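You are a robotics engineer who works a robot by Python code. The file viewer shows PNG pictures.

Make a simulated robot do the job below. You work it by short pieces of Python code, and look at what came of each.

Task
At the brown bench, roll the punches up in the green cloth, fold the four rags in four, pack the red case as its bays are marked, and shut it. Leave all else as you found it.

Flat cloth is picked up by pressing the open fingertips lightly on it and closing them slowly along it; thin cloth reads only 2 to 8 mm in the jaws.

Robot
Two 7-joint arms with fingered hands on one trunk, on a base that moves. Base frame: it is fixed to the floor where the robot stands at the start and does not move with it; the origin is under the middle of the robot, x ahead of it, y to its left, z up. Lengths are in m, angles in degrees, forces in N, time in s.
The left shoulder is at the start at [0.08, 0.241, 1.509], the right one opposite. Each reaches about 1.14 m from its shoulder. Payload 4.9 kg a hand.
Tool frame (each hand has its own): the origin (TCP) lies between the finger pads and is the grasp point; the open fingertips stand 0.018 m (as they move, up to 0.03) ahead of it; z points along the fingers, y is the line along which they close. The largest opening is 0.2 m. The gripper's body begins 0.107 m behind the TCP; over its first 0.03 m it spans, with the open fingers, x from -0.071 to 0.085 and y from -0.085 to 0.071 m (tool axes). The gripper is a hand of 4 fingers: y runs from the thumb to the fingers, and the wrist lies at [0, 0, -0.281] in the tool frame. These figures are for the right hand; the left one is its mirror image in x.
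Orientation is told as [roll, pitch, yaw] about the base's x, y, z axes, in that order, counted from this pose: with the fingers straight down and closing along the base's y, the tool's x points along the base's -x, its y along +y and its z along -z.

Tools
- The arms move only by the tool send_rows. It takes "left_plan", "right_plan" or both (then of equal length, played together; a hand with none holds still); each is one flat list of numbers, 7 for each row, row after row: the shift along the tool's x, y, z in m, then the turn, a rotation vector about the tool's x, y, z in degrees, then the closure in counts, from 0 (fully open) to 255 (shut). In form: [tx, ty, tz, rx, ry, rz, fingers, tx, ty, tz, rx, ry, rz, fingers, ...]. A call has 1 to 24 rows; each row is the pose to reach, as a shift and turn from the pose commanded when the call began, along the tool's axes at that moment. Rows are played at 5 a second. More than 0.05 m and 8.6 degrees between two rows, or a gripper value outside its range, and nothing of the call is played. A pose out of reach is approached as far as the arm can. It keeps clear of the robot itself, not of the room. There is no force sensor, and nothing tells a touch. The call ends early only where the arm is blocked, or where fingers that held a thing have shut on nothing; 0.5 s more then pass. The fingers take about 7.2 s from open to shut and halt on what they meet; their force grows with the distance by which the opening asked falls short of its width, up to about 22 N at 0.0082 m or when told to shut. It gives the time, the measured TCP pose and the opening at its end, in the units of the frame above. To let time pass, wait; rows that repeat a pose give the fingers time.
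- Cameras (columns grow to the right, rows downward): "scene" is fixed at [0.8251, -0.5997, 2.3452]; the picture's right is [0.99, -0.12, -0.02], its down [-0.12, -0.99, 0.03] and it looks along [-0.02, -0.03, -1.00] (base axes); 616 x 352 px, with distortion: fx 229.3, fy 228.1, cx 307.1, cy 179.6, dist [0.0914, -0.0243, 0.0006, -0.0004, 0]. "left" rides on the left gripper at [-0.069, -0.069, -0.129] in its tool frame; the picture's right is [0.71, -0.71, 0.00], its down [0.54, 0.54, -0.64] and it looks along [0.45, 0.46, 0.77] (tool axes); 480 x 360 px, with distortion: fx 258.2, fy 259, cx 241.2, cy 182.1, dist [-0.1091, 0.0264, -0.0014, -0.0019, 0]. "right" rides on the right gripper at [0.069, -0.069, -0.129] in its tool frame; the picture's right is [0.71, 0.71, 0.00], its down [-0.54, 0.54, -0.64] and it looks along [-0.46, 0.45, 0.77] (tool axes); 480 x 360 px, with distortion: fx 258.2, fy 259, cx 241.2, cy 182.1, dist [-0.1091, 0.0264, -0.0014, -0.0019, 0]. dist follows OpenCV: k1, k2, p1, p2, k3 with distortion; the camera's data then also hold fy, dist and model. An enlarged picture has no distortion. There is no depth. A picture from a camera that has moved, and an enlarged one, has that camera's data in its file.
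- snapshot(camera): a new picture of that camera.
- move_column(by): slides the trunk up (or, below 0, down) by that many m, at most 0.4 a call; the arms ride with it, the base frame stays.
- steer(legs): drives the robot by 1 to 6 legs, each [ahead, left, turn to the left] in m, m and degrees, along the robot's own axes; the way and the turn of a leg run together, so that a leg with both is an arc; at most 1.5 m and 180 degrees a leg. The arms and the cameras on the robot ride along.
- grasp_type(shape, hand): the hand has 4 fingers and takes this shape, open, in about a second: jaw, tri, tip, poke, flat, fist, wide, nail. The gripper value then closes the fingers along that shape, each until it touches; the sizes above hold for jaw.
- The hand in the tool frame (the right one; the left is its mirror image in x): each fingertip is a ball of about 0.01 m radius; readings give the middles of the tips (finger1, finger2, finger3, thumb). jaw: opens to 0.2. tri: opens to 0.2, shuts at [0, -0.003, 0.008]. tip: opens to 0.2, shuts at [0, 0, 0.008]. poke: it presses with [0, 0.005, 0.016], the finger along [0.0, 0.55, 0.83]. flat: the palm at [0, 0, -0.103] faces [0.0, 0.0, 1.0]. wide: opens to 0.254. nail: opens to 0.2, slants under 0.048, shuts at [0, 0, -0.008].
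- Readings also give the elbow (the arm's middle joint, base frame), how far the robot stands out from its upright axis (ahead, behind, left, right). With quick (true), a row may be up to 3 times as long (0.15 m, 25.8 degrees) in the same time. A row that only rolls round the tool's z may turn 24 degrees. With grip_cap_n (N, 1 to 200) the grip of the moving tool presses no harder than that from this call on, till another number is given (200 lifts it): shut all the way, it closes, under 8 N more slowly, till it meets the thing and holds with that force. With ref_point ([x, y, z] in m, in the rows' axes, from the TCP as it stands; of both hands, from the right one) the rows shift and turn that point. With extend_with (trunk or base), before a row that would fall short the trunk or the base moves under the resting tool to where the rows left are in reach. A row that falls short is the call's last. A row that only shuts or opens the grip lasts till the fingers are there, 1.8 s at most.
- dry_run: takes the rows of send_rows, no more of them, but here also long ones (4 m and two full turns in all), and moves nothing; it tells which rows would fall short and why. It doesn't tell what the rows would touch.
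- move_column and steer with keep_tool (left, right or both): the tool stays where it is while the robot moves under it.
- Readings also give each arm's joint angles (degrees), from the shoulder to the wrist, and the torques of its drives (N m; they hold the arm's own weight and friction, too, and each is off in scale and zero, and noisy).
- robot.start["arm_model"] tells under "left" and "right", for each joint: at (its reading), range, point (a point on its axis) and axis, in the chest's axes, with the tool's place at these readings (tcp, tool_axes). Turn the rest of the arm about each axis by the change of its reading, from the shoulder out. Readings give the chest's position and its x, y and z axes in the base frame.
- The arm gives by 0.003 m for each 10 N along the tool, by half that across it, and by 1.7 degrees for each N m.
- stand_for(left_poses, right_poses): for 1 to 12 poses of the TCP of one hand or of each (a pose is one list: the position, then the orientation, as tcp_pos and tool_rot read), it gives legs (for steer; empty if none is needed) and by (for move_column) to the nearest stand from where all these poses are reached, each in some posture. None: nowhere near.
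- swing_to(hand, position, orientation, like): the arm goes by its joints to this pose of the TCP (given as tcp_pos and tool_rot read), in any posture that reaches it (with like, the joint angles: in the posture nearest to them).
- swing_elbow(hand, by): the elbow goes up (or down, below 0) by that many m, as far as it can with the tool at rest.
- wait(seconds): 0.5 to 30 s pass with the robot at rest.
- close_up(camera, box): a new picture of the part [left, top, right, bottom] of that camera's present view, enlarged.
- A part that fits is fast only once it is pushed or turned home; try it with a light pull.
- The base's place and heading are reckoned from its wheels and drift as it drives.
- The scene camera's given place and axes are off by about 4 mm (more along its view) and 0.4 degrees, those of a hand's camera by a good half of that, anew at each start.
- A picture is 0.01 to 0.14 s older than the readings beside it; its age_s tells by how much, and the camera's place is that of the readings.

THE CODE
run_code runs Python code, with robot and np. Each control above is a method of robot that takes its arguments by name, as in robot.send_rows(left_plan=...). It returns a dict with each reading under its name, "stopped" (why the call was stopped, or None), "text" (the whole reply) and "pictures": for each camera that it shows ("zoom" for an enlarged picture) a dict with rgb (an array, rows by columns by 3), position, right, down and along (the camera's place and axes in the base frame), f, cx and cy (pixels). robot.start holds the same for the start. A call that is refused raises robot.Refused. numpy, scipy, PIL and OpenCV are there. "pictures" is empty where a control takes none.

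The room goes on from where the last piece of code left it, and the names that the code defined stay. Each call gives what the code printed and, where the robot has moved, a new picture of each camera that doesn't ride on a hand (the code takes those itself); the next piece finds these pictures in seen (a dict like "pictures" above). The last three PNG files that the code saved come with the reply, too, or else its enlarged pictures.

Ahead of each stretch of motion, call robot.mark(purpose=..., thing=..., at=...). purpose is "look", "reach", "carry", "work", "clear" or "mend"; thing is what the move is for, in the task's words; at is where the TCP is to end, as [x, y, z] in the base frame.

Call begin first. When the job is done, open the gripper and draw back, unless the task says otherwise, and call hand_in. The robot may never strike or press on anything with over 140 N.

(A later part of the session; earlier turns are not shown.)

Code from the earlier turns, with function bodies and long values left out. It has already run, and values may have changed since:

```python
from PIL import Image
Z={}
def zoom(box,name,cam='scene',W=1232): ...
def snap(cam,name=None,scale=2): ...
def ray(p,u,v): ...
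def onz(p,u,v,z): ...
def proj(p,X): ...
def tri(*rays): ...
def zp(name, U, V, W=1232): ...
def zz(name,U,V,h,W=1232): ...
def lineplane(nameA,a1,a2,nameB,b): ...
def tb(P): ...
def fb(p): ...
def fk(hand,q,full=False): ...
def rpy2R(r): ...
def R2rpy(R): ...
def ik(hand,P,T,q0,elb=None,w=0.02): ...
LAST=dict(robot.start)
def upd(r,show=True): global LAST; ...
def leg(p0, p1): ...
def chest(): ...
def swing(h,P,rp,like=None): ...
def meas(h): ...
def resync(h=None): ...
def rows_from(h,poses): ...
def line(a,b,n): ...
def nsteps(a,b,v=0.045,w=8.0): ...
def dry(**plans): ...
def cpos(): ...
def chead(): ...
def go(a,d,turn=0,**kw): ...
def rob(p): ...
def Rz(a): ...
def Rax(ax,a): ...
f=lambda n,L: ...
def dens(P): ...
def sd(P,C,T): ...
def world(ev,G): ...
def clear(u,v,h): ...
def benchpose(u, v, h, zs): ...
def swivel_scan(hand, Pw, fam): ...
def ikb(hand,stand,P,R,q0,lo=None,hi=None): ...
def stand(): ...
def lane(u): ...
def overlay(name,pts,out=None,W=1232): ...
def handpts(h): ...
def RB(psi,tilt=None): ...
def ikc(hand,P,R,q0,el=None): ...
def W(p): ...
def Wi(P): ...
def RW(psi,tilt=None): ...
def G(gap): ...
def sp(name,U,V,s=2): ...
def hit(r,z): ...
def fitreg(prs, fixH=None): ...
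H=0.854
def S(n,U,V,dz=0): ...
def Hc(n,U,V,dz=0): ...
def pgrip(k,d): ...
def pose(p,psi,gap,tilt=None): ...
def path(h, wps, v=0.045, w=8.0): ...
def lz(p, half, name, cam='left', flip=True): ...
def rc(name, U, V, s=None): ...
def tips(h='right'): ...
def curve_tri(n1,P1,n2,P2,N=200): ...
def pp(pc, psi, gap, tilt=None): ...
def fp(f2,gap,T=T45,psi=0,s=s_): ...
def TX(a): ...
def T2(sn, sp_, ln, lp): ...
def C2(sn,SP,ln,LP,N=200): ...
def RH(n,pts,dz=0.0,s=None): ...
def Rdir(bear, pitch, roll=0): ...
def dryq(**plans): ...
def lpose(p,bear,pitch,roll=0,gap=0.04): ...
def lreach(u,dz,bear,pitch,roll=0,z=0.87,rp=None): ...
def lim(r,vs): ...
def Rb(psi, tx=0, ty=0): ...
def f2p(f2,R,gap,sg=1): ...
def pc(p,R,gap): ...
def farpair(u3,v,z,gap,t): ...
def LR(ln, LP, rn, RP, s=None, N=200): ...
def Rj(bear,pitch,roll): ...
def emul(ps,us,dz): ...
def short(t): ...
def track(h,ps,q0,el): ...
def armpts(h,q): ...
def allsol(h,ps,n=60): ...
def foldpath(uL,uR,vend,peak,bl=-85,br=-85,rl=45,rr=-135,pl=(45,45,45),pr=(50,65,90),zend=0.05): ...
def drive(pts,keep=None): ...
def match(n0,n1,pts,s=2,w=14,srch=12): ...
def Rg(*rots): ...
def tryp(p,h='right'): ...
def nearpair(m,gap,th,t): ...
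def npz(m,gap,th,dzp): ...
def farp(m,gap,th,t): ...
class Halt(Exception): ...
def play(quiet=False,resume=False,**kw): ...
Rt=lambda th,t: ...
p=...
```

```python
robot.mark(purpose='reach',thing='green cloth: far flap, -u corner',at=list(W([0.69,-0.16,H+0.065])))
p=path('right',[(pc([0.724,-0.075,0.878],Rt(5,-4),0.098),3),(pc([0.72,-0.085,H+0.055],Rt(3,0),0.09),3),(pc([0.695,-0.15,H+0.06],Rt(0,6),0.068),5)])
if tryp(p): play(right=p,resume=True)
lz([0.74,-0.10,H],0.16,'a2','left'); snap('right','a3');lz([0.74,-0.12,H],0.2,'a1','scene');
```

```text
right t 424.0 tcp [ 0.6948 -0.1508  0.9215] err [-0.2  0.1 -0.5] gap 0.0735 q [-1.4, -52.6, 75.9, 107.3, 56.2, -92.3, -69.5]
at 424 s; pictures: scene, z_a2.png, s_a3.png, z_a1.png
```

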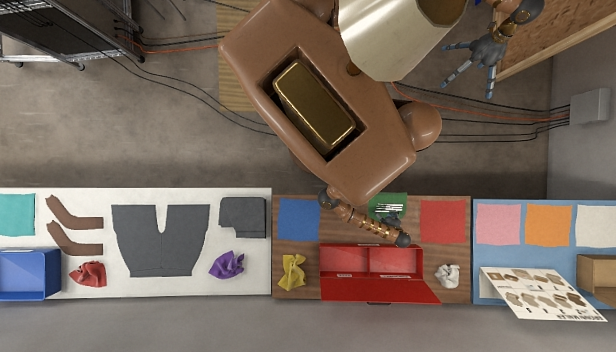

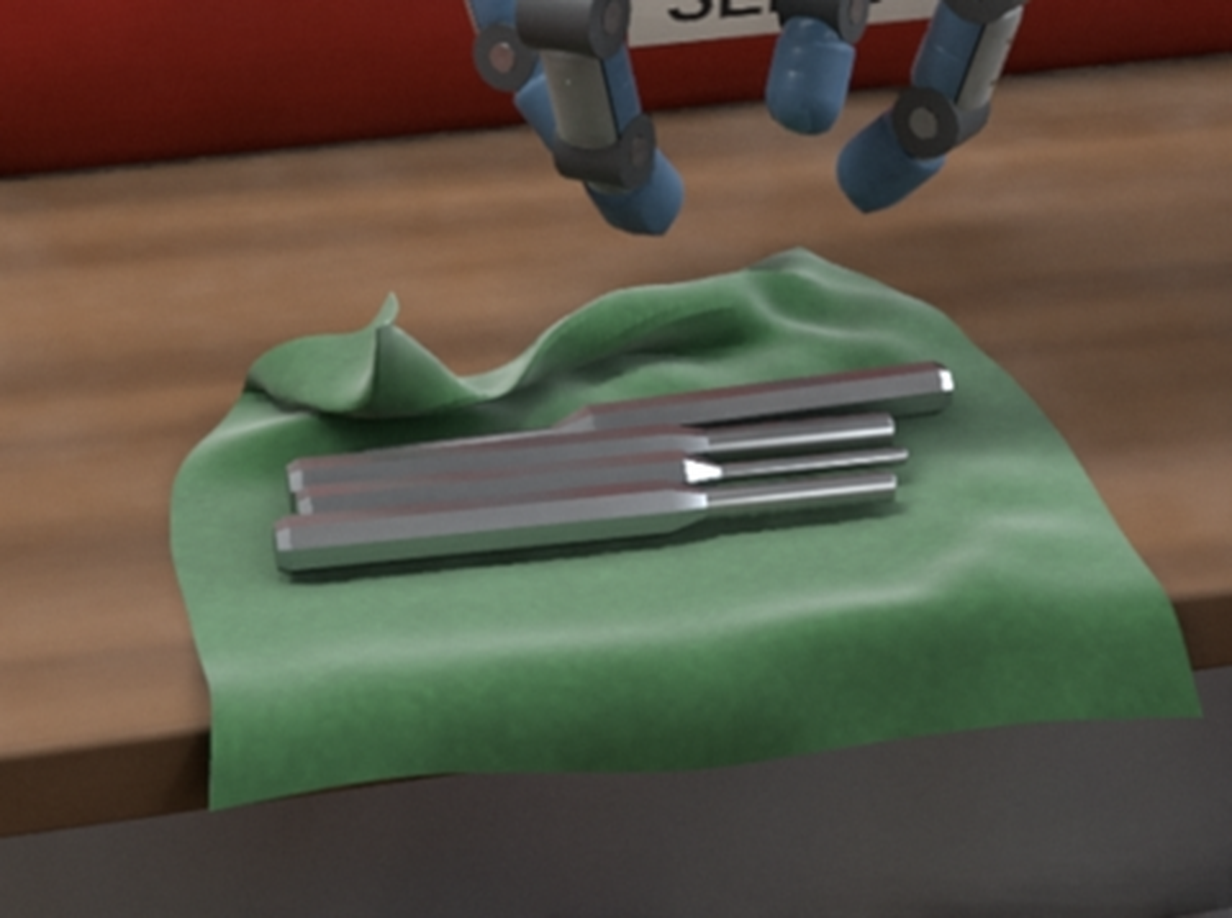

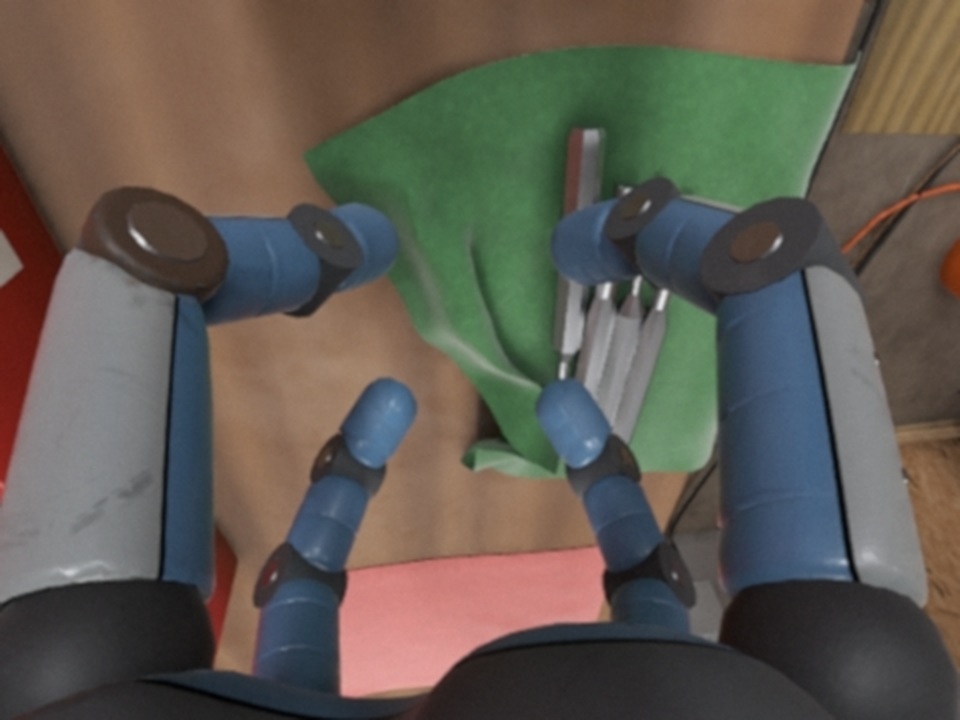

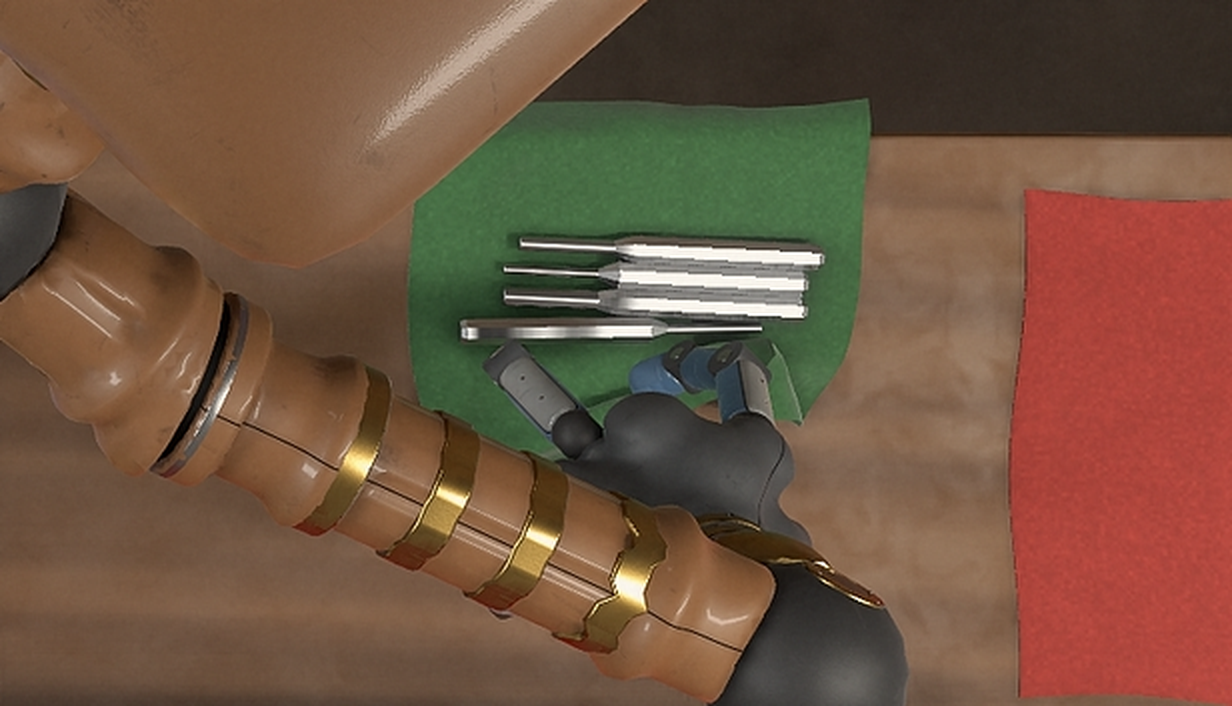

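```python
RH('a3',[(305,153,0.003),(345,210,0.005),(395,285,0.008),(420,335,0.01),(465,375,0.01)],s=2)
LR('a2',[(800,250),(750,270),(690,280),(620,290),(570,315),(530,355),(490,375)],'a3',[(305,153),(410,235),(432,300),(450,340),(500,372)],s=2)
LR('a2',[(760,320),(700,320),(640,340),(580,360),(530,385),(480,400)],'a3',[(470,235),(478,300),(505,360)],s=2)
T2('a1',(773,343),'a2',(388,325));T2('a1',(803,425),'a2',(250,375));
z=robot.close_up(camera='right',box=[120,40,360,260])['pictures']['zoom'];Z['r1']=z;Image.fromarray(z['rgb']).resize((1232,int(1232*z['rgb'].shape[0]/z['rgb'].shape[1])),Image.LANCZOS).save('z_r1.png')
lz([0.74,-0.15,H],0.12,'a4','left');
```

```text
(305, 153, 0.003) [ 0.6528 -0.2069]
(345, 210, 0.005) [ 0.6744 -0.1957]
(395, 285, 0.008) [ 0.7067 -0.1799]
(420, 335, 0.01) [ 0.7317 -0.1715]
(465, 375, 0.01) [ 0.7569 -0.152 ]
(305, 153) [ 0.6544 -0.208  -0.0022] 0.0 [795. 252.]
(410, 235) [ 0.6828 -0.1717  0.012 ] 0.0 [739. 272.]
(432, 300) [ 0.7111 -0.1651  0.0142] 0.0001 [648. 286.]
(450, 340) [ 0.7343 -0.1584  0.0117] 0.0 [573. 313.]
(500, 372) [ 0.7553 -0.1354  0.0114] 0.0 [519. 360.]
(470, 235) [ 0.6857 -0.1485  0.0087] 0.0001 [753. 320.]
(478, 300) [ 0.7162 -0.1455  0.0086] 0.0 [649. 337.]
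(505, 360) [ 0.7532 -0.1322  0.0053] 0.0001 [530. 385.]
[ 0.797  -0.1051  0.0423] 0.0001
[ 0.8262 -0.1547  0.0063] 0.0008
at 424 s; pictures: z_r1.png, z_a4.png
```

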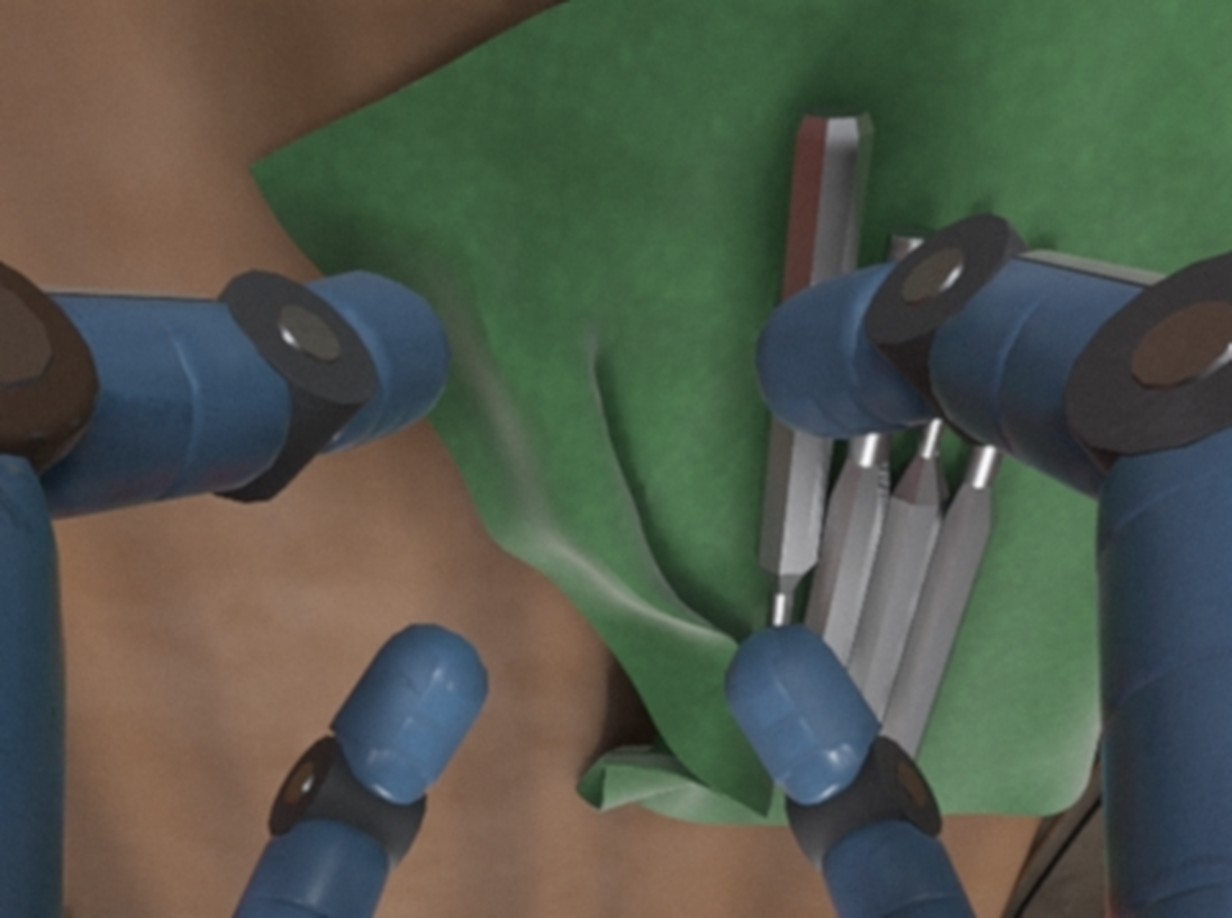

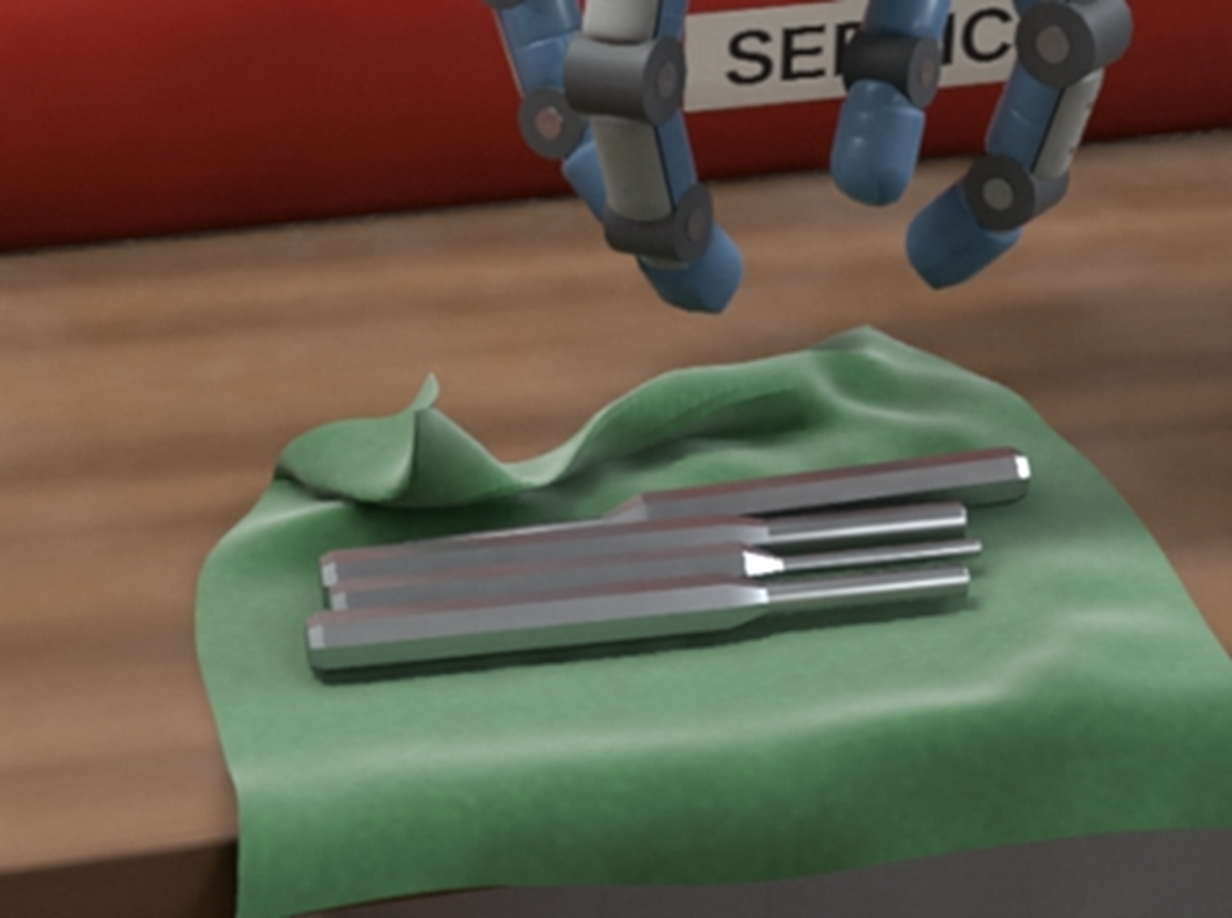

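```python
import linecache
ks=[k for k in linecache.cache if k.startswith('code')]
def toppinch(m,th,g0=0.06,dz=0,pre=None):
    m=np.array(m[:2]);f=lambda z,g,t:farp([m[0],m[1],z+dz],g,th,t)
    return (pre or [])+[(f(0.888,g0,17),4),(f(0.868,g0,17),2),(f(0.8585,g0,17),2),(f(0.857,0.042,17),4),(f(0.856,0.022,10),4),(f(0.8555,0,4),5)]
robot.mark(purpose='reach',thing='green cloth: far flap, -u corner',at=list(W([0.682,-0.178,0.864])))
p=path('right',toppinch([0.684,-0.183],22))
if tryp(p): play(right=p,resume=True,grip_cap_n=14)
robot.mark(purpose='work',thing='green cloth: far flap over the punches',at=list(W([0.66,-0.05,H+0.04])))
p=path('right',[(pc([0.678,-0.172,0.875],Rt(18,2),0),2),(pc([0.672,-0.155,0.898],Rt(12,-2),0),2)])
play(right=p)
lz([0.74,-0.12,H],0.15,'a2','left'); snap('right','a3');
```

```text
right t 428.7 tcp [ 0.6814 -0.1764  0.8662] err [-0.2  0.9  2.3] gap 0.0231 q [-3.3, -52.8, 72.4, 99.4, 53.2, -85.1, -93.8]
right t 430.0 tcp [ 0.6711 -0.1548  0.9055] err [-0.9  0.  -0.5] gap 0.0219 q [5.4, -52.5, 69.6, 111.9, 46.4, -86.8, -80.7]
at 430 s; pictures: scene, z_a2.png, s_a3.png
```

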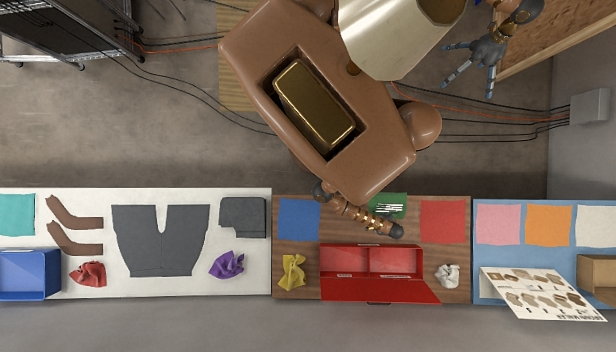

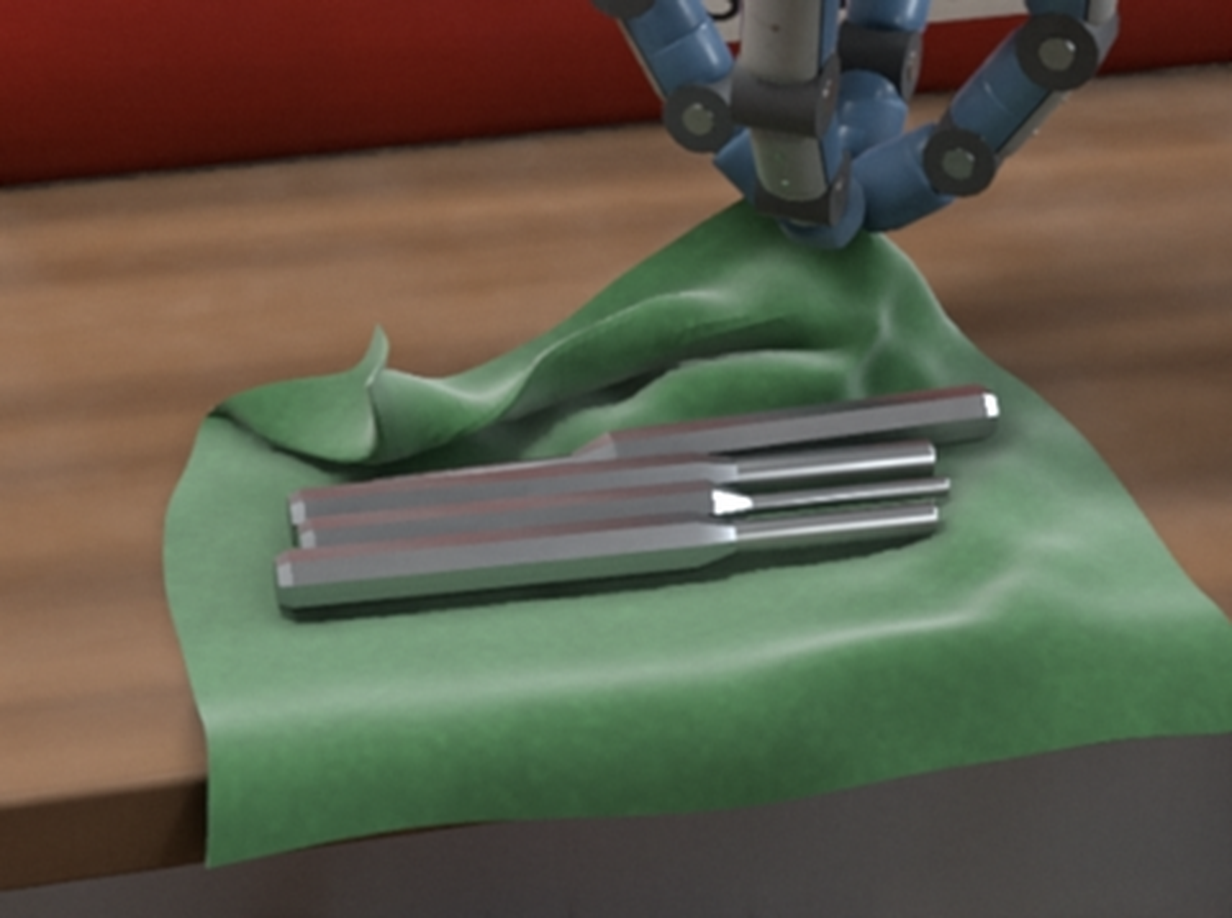

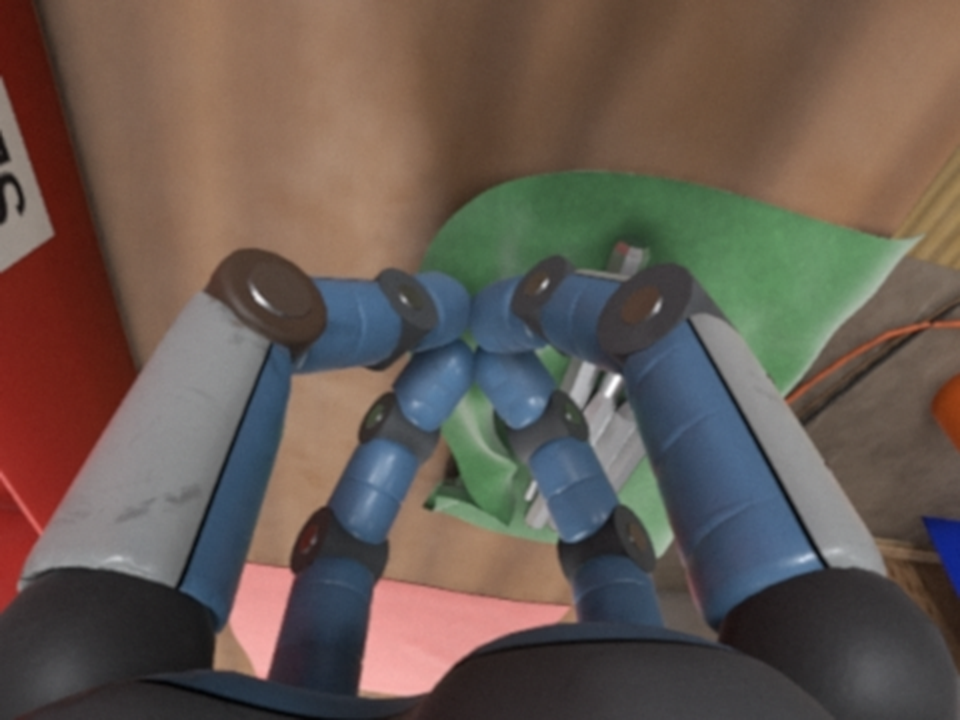

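```python
p=path('right',[(pc([0.663,-0.135,0.922],Rt(6,-6),0),2),(pc([0.655,-0.108,0.930],Rt(0,-12),0),3)])
if tryp(p):play(right=p)
lz([0.74,-0.12,H+0.01],0.15,'a2','left'); snap('right','a3');
```

```text
right t 432.1 tcp [ 0.6541 -0.1063  0.9377] err [-0.9  0.2 -0.1] gap 0.0171 q [14.7, -53.7, 60.0, 127.1, 32.9, -88.6, -61.5]
at 433 s; pictures: scene, z_a2.png, s_a3.png
```

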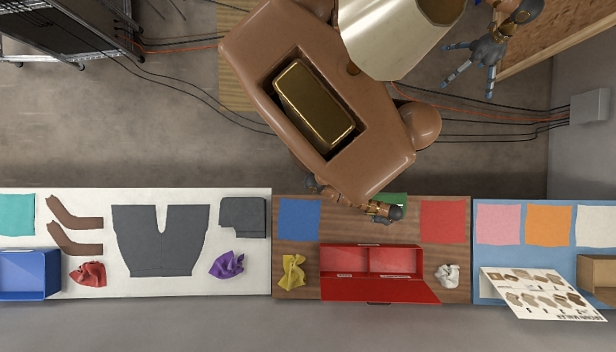

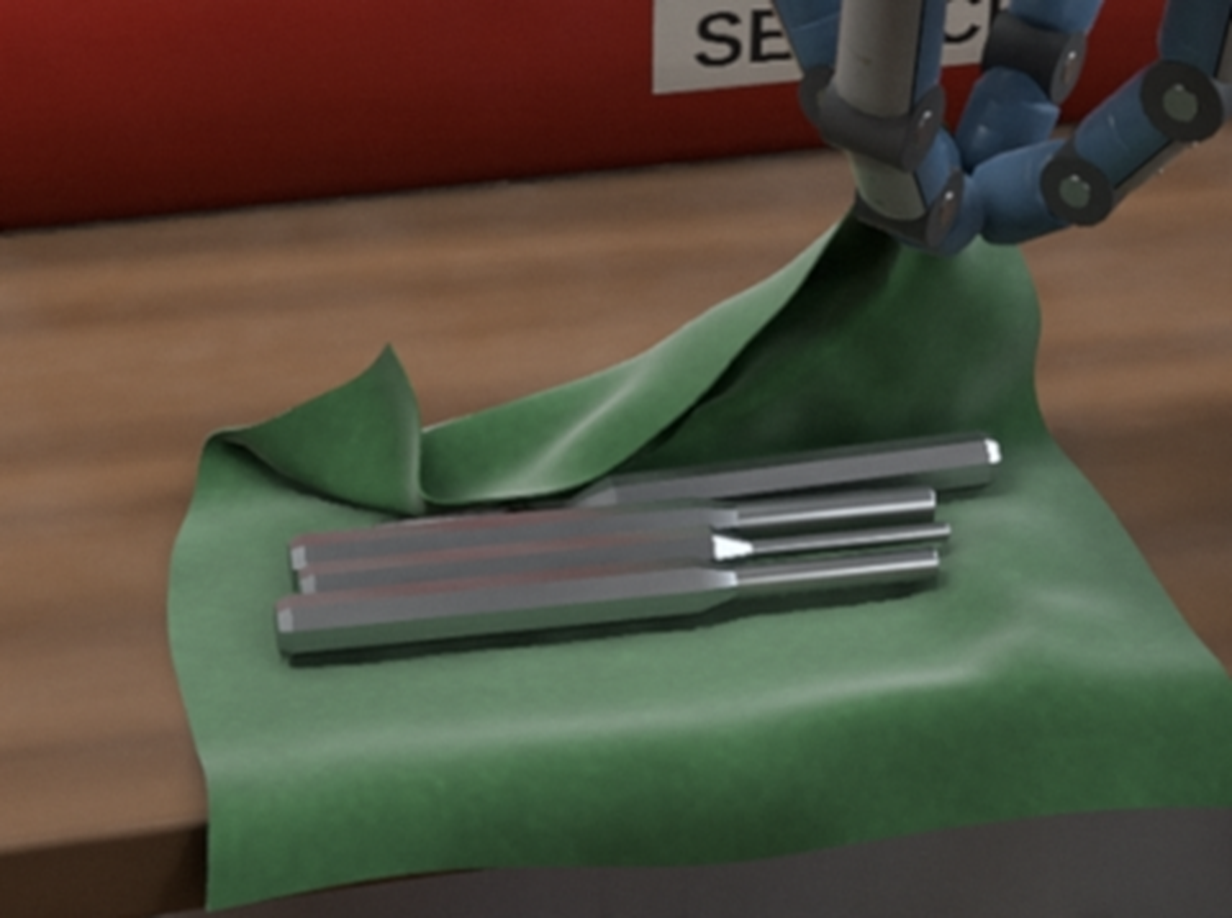

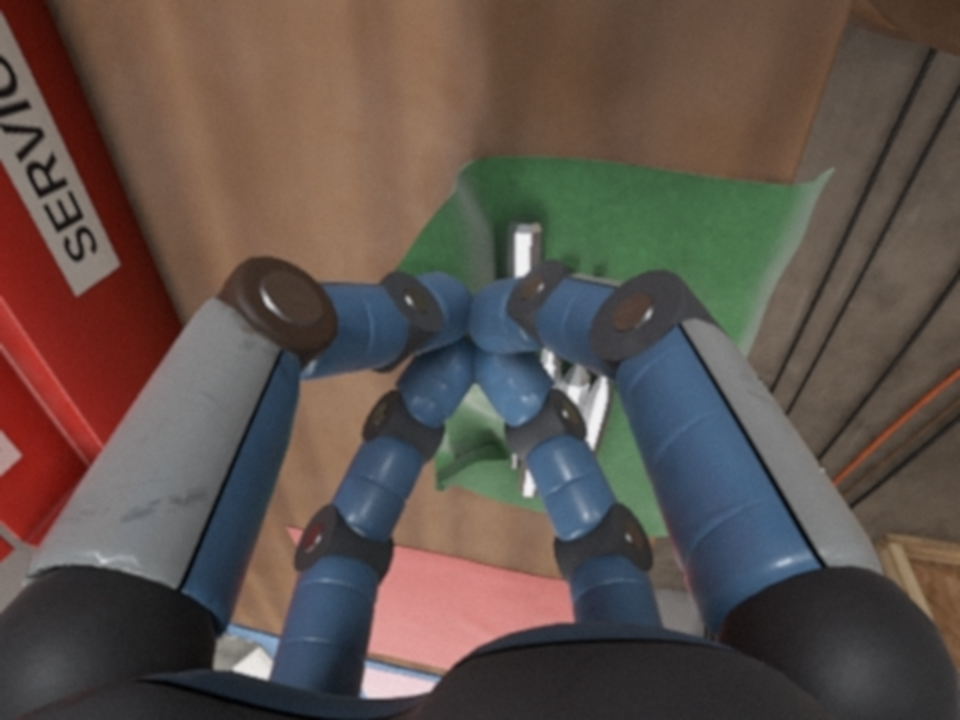

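```python
p=path('right',[(pc([0.650,-0.078,0.924],Rt(0,-20),0),2),(pc([0.647,-0.052,0.903],Rt(0,-27),0),3),(pc([0.647,-0.042,0.884],Rt(0,-30),0),2)])
if tryp(p):play(right=p)
lz([0.74,-0.09,H+0.01],0.15,'a2','left'); snap('right','a3');
```

```text
right t 435.2 tcp [ 0.6463 -0.0382  0.8903] err [-0.7 -0.1 -0.6] gap 0.0153 q [11.4, -60.2, 33.0, 131.7, -0.9, -82.3, -33.8]
at 435 s; pictures: scene, z_a2.png, s_a3.png
```

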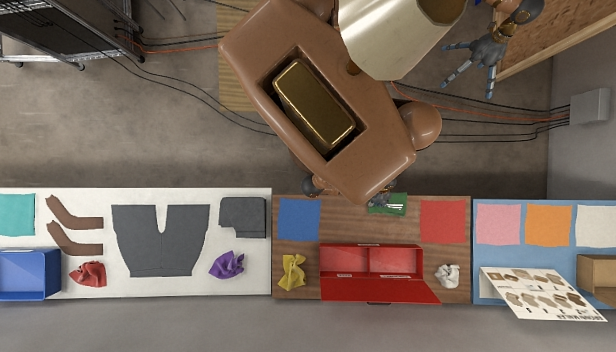

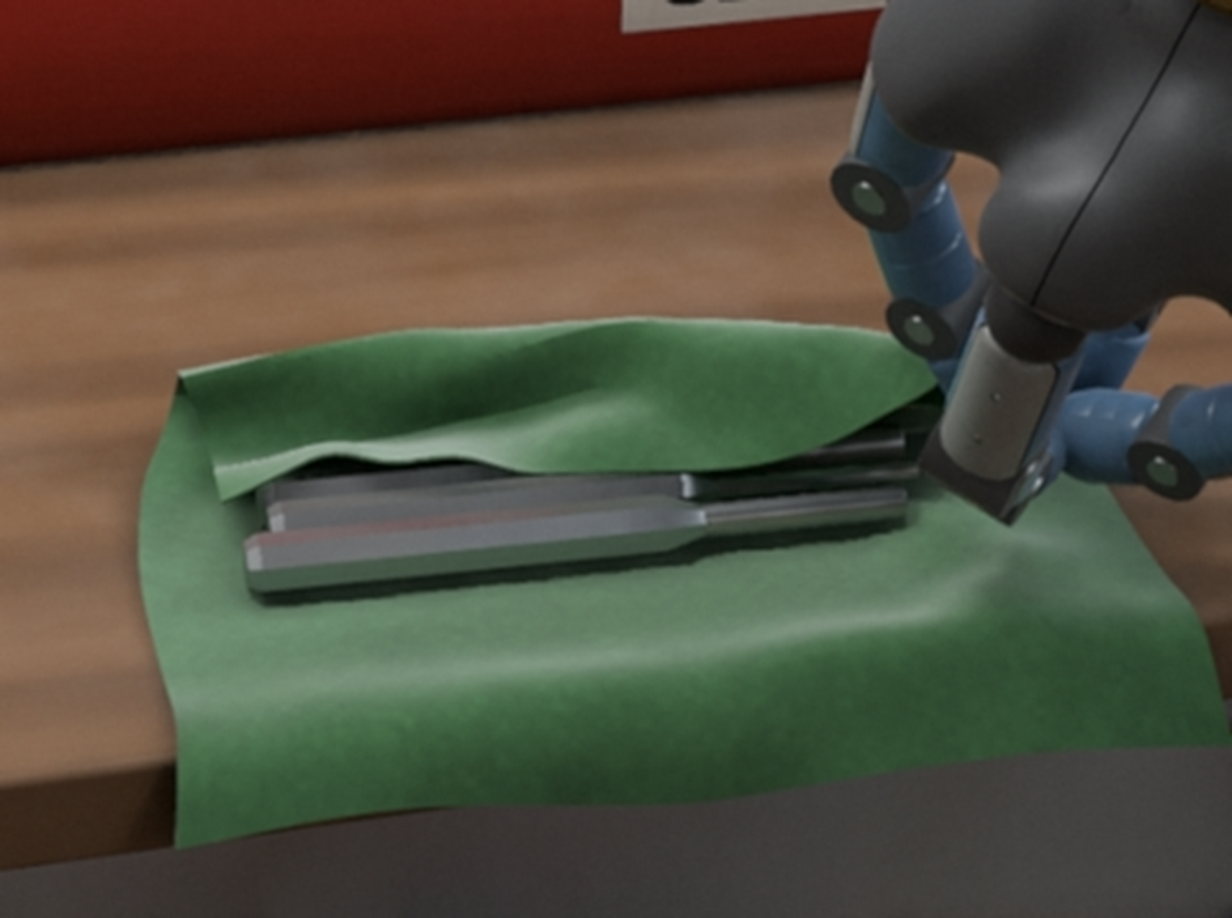

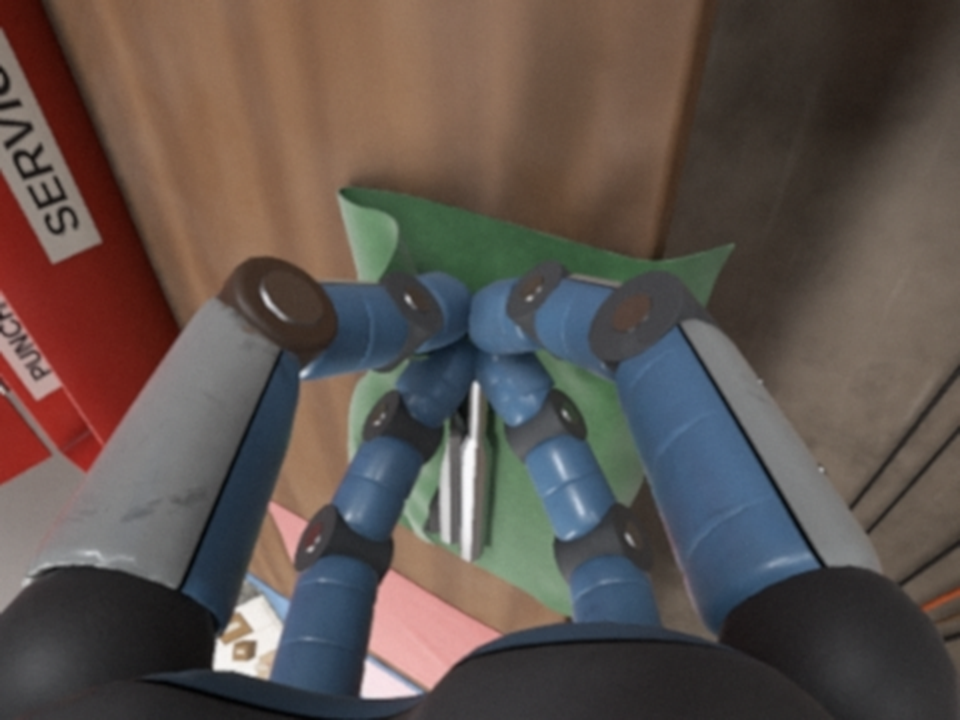

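```python
robot.mark(purpose='clear',thing='green cloth: let go of the far flap',at=list(W([0.72,0.0,H+0.11])))
p=path('right',[(farp([0.645,-0.046,H+0.027],0.012,0,-22),3),(farp([0.643,-0.042,H+0.029],0.034,0,-14),4),(farp([0.645,-0.034,H+0.055],0.05,0,-14),3),(farp([0.72,-0.02,H+0.11],0.06,0,-20),4)])
if tryp(p): play(right=p,resume=True)
lz([0.74,-0.09,H+0.01],0.15,'a2','left'); snap('right','a3');lz([0.74,-0.08,H],0.2,'a1','scene');
```

```text
right t 438.5 tcp [0.719  0.0091 0.9622] err [-1.   0.3  0.2] gap 0.0597 q [8.0, -50.2, 45.5, 140.0, 13.7, -99.7, -41.9]
at 439 s; pictures: scene, z_a2.png, s_a3.png, z_a1.png
```

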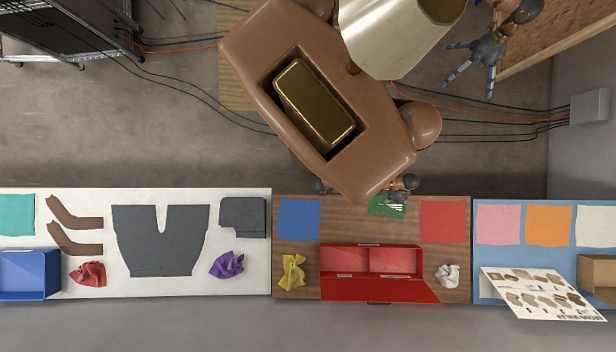

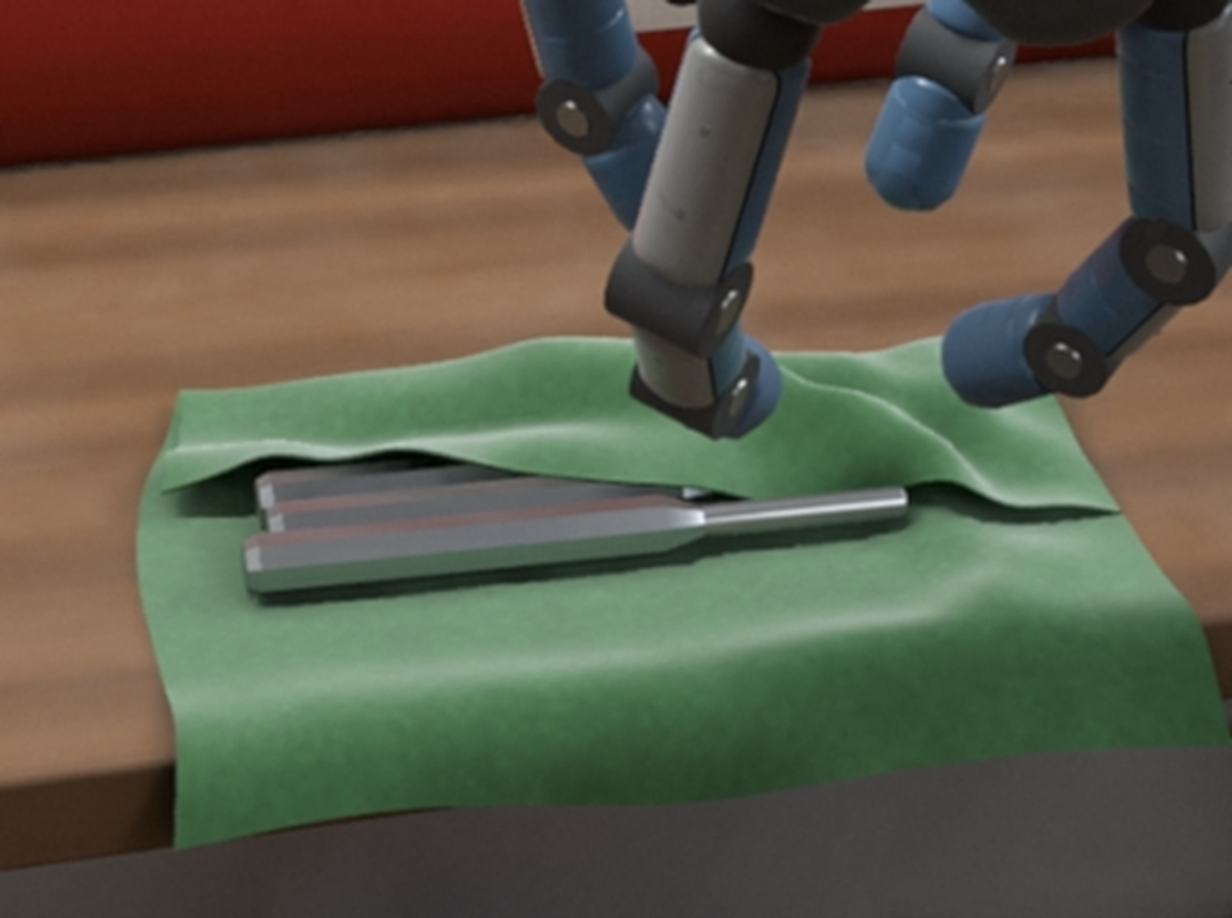

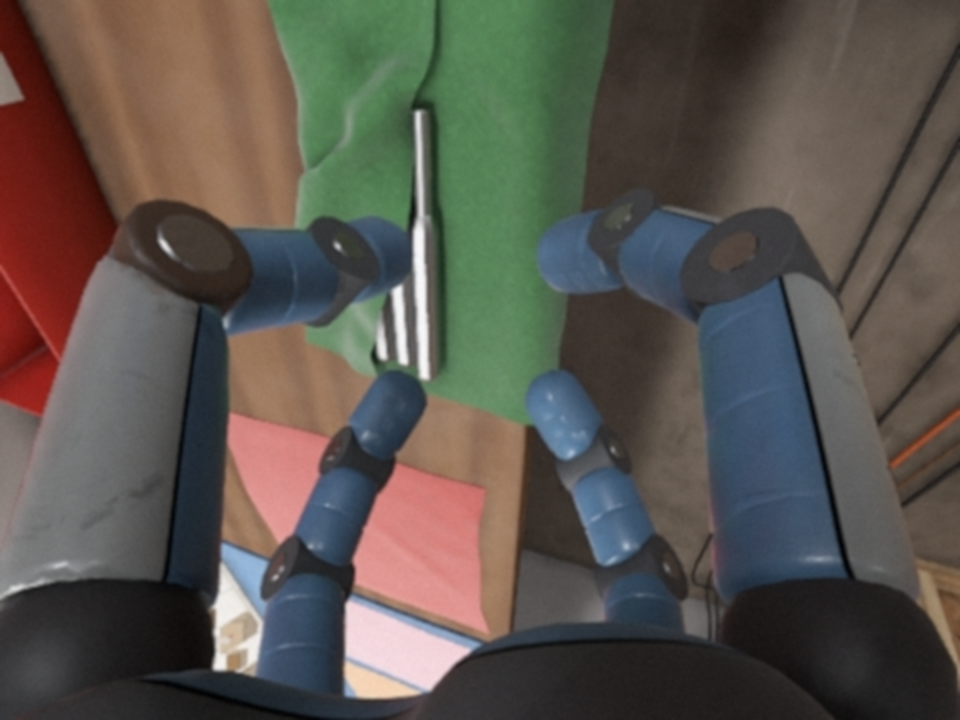

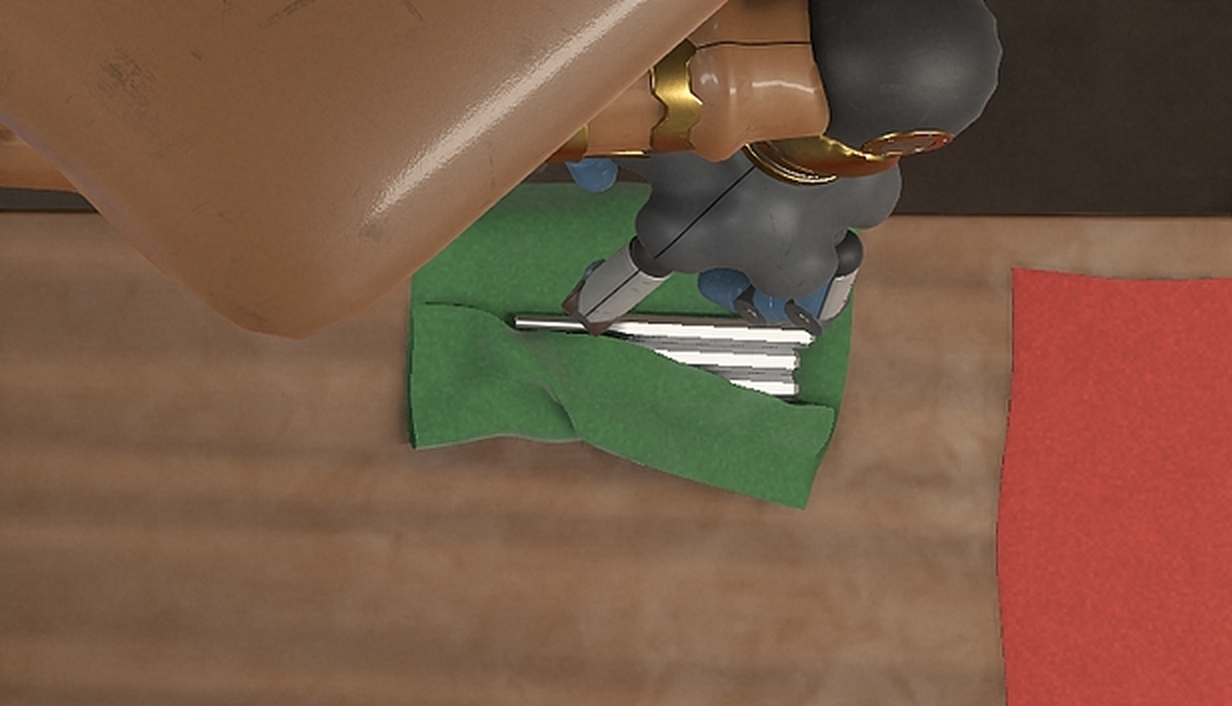

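```python
lz([0.74,-0.03,H],0.17,'a2','left');
z=robot.close_up(camera='right',box=[140,0,380,230])['pictures']['zoom'];Z['r1']=z;Image.fromarray(z['rgb']).resize((1232,int(1232*z['rgb'].shape[0]/z['rgb'].shape[1])),Image.LANCZOS).save('z_r1.png')
print(LAST['left_joint angles'],Wi(np.array(LAST['left_tcp_pos'])),Wi(np.array(LAST['right_elbow'])),Wi(np.array(LAST['left_elbow'])))
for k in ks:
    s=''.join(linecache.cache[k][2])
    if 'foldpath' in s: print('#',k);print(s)
```

```text
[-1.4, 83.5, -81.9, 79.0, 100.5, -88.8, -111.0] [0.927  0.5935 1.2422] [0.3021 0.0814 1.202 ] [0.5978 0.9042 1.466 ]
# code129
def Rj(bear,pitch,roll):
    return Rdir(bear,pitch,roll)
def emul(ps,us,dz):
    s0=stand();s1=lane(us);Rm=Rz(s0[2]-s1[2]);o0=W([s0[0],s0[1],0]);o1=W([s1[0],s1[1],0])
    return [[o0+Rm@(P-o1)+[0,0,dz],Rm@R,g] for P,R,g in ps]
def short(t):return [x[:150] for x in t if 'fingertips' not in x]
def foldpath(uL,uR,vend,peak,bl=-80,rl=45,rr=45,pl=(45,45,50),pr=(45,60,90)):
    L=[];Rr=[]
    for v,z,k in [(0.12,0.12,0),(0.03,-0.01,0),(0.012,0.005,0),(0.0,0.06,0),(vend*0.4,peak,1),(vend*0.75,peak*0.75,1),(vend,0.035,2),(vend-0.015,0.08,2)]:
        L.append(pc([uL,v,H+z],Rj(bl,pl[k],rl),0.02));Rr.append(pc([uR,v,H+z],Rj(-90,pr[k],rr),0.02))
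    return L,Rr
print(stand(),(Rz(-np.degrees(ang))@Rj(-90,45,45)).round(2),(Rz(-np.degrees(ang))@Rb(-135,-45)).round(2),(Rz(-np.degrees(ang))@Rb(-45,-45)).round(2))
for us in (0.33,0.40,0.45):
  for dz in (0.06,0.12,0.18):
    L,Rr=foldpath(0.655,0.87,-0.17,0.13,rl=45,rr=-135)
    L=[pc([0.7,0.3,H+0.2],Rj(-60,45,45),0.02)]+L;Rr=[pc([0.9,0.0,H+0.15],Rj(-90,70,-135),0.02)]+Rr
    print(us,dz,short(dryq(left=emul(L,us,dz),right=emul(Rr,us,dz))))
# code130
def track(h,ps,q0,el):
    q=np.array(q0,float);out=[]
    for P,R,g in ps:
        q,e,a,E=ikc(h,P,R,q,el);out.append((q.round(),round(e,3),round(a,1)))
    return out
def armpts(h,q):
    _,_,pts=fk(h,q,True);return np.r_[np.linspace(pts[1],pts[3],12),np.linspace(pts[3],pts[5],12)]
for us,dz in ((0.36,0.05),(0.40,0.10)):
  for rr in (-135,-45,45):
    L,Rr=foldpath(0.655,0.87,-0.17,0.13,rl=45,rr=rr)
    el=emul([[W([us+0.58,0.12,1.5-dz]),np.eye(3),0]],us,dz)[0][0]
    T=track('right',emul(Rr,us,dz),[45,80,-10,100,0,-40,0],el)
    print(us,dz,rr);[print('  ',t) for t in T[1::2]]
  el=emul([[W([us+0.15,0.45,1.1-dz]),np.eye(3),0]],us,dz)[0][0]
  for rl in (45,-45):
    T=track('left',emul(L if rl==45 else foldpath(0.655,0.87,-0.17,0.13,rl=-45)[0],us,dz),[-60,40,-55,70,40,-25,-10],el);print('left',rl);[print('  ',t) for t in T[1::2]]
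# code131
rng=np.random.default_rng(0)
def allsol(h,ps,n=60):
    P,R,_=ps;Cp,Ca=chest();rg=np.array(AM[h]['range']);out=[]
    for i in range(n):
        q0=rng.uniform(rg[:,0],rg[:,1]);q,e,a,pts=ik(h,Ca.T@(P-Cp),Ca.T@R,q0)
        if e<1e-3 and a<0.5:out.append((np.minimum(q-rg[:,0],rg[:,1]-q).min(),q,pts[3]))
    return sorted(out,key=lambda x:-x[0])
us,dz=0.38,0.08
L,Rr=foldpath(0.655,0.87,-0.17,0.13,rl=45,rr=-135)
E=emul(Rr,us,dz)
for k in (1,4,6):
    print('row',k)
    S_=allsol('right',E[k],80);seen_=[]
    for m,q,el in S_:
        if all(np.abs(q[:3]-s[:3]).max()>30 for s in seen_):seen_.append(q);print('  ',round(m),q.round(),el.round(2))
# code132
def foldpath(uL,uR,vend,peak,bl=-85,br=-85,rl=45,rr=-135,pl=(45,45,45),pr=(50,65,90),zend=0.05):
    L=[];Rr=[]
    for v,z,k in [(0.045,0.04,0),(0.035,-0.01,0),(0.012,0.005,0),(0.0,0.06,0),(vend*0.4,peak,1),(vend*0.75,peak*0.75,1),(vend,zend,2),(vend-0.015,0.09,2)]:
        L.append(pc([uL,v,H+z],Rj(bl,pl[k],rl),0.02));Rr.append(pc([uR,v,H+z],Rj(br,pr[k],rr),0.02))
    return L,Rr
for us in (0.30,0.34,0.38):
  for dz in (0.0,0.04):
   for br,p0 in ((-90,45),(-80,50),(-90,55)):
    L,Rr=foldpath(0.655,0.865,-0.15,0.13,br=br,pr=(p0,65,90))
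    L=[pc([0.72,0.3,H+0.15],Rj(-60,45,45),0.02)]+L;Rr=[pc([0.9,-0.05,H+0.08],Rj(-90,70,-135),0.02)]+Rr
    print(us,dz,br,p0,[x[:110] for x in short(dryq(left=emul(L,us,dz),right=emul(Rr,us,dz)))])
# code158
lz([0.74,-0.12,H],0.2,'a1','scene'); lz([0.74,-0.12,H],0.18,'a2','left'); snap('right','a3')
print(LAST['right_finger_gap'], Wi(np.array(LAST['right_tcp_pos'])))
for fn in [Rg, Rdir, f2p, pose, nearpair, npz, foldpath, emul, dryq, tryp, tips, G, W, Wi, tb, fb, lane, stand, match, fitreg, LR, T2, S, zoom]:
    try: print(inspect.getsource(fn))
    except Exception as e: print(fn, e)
at 439 s; pictures: z_a2.png, z_r1.png
```

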